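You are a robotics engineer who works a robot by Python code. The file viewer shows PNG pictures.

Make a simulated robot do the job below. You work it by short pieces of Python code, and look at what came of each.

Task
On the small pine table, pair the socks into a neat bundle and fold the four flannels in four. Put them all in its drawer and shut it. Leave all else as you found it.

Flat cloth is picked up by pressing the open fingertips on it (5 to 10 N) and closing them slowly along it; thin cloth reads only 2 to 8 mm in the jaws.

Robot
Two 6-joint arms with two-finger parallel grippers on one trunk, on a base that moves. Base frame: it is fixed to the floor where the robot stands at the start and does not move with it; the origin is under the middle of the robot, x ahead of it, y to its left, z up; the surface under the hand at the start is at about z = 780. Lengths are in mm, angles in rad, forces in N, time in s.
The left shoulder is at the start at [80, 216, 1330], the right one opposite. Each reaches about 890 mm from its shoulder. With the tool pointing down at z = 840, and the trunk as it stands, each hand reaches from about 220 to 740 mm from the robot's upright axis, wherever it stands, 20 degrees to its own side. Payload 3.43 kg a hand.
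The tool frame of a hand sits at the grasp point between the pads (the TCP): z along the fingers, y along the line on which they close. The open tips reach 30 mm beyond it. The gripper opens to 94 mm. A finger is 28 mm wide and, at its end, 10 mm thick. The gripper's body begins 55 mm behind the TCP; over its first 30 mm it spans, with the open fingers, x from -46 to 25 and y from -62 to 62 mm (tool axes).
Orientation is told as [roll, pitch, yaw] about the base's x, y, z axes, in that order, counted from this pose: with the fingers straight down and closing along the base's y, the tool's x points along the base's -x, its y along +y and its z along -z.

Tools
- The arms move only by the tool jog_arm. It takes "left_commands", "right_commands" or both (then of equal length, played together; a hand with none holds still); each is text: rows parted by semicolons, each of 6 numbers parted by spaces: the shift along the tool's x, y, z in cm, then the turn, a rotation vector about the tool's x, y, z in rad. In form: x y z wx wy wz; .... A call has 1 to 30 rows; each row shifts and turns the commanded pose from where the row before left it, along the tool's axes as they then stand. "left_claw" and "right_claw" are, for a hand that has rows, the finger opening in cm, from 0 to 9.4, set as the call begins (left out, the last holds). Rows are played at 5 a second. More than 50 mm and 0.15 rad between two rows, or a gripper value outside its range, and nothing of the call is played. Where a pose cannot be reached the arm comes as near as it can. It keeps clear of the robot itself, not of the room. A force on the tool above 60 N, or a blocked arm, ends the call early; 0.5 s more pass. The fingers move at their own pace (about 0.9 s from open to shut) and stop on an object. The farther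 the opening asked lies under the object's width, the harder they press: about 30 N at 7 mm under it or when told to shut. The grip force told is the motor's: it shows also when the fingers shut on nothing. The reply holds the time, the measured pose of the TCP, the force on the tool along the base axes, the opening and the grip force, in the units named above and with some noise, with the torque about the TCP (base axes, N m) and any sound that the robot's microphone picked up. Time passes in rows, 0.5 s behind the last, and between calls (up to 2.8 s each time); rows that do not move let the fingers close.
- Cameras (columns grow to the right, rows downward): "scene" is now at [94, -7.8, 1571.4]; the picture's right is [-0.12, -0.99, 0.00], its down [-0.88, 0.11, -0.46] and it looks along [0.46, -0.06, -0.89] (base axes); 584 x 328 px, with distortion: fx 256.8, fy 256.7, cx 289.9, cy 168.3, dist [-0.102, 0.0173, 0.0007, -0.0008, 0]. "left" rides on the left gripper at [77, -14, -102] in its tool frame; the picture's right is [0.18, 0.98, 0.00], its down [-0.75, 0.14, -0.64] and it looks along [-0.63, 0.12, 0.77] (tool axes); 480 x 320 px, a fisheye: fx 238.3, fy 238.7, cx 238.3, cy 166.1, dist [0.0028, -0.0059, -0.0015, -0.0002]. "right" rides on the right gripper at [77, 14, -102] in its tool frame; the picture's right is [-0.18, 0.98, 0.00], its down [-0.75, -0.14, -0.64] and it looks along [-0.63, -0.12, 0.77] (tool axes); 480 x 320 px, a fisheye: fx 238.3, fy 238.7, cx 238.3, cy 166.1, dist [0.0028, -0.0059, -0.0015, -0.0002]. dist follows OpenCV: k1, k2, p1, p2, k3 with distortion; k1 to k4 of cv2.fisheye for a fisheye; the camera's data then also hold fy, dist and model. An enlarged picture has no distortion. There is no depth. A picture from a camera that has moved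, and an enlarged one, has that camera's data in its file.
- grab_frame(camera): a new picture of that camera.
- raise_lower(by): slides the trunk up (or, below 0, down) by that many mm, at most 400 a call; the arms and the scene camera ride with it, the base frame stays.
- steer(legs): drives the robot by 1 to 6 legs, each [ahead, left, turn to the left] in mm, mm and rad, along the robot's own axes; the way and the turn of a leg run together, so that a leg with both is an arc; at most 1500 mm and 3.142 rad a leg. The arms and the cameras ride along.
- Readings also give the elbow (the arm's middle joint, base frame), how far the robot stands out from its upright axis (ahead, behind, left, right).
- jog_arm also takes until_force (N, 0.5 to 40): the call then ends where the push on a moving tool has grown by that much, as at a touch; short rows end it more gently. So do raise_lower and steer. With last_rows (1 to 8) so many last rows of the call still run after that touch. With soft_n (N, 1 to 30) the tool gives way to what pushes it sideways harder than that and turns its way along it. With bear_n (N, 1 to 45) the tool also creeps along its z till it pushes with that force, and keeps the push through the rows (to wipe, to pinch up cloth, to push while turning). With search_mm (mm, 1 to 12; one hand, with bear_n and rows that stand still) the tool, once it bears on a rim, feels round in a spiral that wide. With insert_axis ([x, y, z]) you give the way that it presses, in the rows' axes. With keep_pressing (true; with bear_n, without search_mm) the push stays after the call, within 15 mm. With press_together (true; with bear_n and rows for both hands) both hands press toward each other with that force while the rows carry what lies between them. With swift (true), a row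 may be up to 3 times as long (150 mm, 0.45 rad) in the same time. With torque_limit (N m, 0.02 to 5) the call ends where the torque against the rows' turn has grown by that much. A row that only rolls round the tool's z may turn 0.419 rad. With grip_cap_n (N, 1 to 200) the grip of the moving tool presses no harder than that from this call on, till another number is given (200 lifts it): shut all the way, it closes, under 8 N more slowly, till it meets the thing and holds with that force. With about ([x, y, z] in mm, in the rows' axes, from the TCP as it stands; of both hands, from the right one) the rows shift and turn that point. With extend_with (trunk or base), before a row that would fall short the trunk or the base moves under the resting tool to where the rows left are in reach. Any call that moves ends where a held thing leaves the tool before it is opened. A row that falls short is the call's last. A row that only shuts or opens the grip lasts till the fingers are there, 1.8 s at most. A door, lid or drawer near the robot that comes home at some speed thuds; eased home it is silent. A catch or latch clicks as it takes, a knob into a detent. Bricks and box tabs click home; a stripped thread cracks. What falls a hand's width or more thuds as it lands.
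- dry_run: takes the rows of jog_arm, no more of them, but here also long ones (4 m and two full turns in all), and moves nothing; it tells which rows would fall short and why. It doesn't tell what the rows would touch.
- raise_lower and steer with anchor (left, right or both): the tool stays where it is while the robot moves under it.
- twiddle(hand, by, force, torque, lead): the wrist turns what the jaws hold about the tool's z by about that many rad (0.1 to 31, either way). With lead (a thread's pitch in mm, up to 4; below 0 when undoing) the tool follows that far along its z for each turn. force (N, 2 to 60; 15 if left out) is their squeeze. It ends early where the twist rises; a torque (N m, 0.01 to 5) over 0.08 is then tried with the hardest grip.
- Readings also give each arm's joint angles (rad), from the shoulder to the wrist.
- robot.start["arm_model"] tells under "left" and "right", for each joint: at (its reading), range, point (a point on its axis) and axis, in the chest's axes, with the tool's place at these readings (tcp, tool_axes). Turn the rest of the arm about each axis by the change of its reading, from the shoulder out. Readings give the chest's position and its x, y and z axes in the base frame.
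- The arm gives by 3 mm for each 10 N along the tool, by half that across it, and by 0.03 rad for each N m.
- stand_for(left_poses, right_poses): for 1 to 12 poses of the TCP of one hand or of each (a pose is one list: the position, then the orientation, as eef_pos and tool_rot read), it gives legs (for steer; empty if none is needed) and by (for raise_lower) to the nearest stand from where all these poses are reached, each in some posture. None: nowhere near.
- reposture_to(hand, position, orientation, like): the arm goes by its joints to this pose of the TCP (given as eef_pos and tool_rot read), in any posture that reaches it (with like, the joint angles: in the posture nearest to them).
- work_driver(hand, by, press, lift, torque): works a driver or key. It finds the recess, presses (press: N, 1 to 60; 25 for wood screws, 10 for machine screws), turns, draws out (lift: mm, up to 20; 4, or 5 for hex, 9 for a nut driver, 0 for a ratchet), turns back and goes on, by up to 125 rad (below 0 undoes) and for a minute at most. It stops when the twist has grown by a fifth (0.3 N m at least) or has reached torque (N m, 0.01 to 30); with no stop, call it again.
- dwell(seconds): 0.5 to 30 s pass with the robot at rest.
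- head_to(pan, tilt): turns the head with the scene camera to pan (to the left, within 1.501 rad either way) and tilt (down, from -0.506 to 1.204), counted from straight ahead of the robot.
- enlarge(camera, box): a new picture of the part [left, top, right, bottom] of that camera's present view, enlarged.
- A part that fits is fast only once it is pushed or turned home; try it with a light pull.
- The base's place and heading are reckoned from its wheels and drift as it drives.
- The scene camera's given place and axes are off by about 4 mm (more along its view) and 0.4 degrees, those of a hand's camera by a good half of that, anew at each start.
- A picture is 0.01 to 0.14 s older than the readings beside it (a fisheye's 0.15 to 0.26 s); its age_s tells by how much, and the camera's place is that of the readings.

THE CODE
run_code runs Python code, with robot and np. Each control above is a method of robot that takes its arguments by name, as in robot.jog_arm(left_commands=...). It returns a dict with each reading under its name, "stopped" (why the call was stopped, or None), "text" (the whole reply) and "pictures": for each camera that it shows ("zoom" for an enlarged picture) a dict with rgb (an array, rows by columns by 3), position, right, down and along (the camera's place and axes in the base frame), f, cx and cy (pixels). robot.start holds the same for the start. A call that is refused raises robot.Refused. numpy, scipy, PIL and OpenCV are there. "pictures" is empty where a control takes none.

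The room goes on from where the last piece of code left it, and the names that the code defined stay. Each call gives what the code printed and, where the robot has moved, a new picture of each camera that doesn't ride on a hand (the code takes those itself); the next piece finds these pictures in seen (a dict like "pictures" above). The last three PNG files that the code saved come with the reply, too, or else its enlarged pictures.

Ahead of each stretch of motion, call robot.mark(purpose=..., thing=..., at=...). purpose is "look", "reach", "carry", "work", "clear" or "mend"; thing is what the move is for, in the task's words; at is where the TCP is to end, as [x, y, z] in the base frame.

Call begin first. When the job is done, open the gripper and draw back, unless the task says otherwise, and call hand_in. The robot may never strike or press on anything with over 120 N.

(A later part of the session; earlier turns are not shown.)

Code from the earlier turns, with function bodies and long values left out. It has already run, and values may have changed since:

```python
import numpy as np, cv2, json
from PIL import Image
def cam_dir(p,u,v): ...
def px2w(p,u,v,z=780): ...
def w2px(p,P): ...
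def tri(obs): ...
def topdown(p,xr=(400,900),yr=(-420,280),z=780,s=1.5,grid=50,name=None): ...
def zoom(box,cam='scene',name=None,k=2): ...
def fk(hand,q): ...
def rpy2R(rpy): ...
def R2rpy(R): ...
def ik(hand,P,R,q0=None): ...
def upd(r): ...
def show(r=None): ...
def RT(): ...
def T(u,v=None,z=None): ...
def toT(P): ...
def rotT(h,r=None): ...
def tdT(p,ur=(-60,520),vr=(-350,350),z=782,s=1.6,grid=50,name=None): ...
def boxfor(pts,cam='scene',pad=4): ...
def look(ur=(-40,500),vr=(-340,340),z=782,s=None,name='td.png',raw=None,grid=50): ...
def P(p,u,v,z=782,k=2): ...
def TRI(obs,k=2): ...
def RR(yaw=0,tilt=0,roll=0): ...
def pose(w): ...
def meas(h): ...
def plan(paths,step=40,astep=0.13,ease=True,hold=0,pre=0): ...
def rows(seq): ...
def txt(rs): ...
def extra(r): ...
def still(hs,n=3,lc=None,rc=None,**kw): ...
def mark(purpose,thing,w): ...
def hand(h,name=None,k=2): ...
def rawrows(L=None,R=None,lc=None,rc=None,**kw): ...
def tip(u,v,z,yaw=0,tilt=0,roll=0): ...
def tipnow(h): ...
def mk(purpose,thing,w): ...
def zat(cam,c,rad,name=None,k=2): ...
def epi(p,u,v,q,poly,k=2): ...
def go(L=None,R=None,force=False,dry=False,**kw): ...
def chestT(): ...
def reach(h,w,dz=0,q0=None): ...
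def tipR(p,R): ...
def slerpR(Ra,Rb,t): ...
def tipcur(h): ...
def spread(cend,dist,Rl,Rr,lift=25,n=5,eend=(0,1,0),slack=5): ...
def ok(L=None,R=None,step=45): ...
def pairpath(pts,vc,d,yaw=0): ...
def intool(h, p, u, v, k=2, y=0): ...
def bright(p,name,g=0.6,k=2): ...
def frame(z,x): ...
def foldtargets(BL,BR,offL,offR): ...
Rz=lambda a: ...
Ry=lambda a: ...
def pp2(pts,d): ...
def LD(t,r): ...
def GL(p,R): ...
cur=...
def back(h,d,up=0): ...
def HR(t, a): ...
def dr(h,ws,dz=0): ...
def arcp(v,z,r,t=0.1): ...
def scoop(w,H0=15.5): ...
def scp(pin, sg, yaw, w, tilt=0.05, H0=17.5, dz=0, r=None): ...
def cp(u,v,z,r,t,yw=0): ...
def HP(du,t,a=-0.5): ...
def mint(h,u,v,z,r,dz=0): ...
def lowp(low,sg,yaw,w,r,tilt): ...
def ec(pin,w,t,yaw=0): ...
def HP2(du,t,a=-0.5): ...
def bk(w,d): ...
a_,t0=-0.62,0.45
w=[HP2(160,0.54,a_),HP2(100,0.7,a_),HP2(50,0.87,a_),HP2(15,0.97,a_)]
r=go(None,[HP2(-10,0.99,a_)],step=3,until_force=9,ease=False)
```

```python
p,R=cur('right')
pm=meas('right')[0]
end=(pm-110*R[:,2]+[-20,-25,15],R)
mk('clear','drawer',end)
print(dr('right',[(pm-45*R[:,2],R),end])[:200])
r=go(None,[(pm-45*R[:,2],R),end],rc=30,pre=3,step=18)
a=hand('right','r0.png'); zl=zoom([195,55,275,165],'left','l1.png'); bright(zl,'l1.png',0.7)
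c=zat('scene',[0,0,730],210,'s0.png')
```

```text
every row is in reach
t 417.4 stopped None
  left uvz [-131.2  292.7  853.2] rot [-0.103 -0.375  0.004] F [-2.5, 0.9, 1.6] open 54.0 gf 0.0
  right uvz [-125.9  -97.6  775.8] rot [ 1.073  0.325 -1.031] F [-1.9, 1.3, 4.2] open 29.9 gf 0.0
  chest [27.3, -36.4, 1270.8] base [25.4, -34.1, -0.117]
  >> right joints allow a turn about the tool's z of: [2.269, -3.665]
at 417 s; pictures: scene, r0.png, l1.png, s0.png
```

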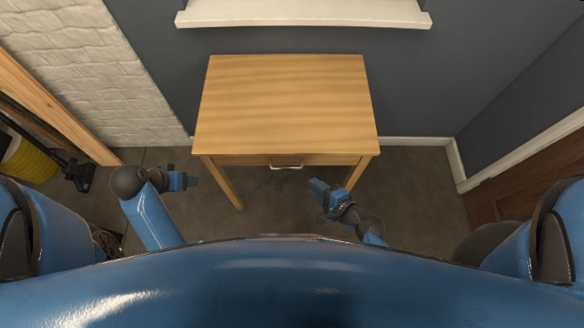

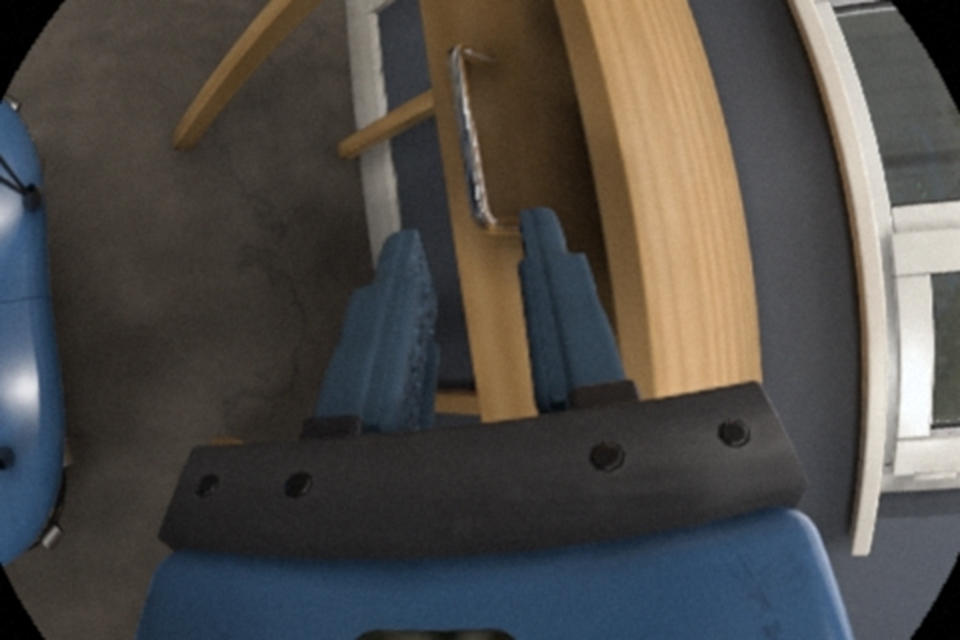

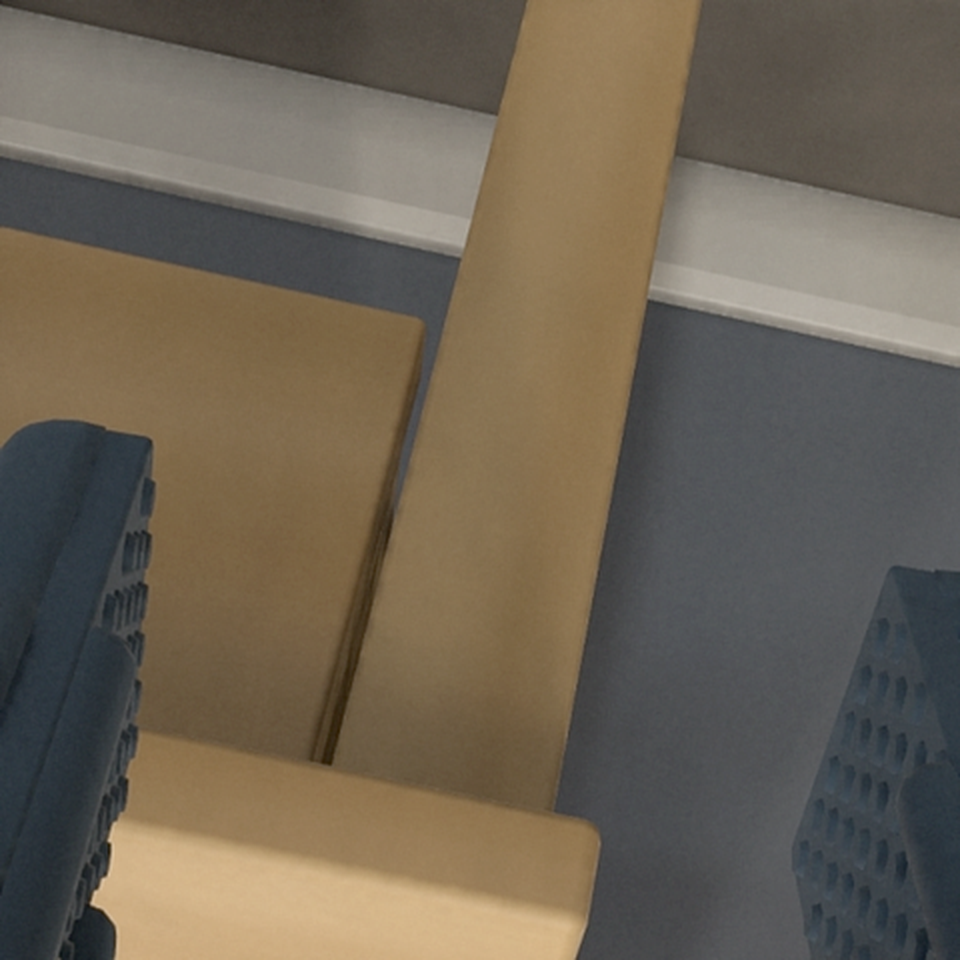

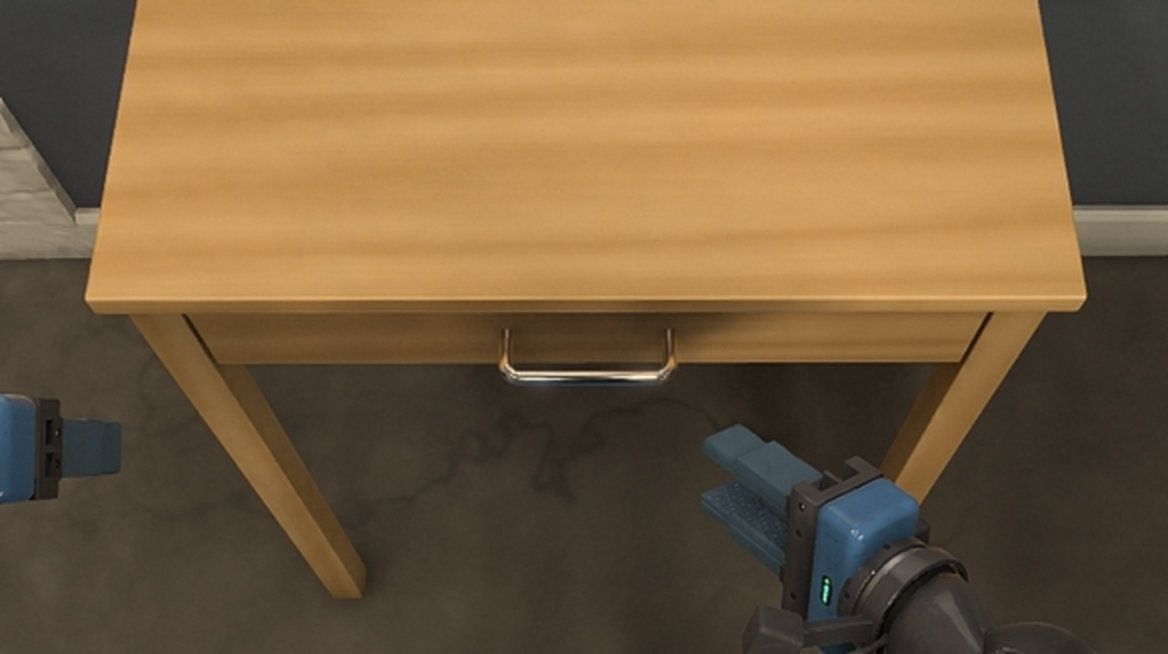

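```python
print('bar scene',P(c,588,378,z=702),'edge',P(c,588,296,z=780))
print('bar hand',P(a,470,140,z=702))
s0=robot.start['pictures']['scene']['rgb']; s1=robot.grab_frame(camera='scene')['pictures']['scene']['rgb']
Image.fromarray(np.vstack([s0,s1])).resize((1168,1312),Image.LANCZOS).save('cmp.png')
```

```text
bar scene [-19.7   1.1 702. ] edge [3.0e-01 2.0e-01 7.8e+02]
bar hand [-21.4  -6.4 702. ]
at 417 s; pictures: cmp.png
```

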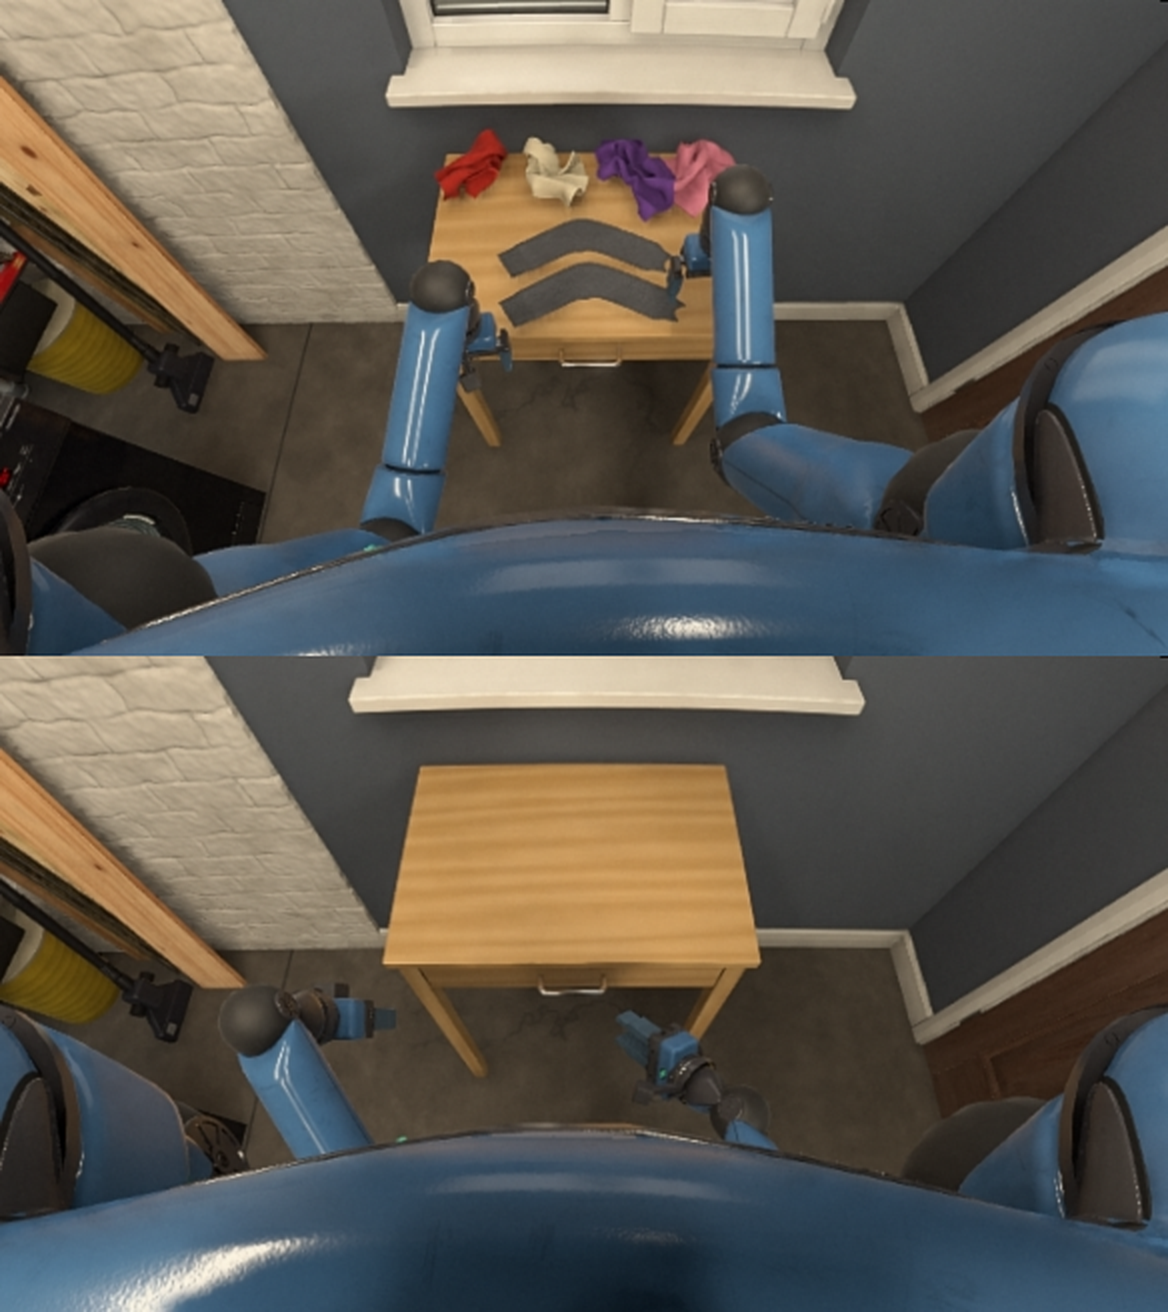

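Request:
hand_in()

```text
Handed in.
```

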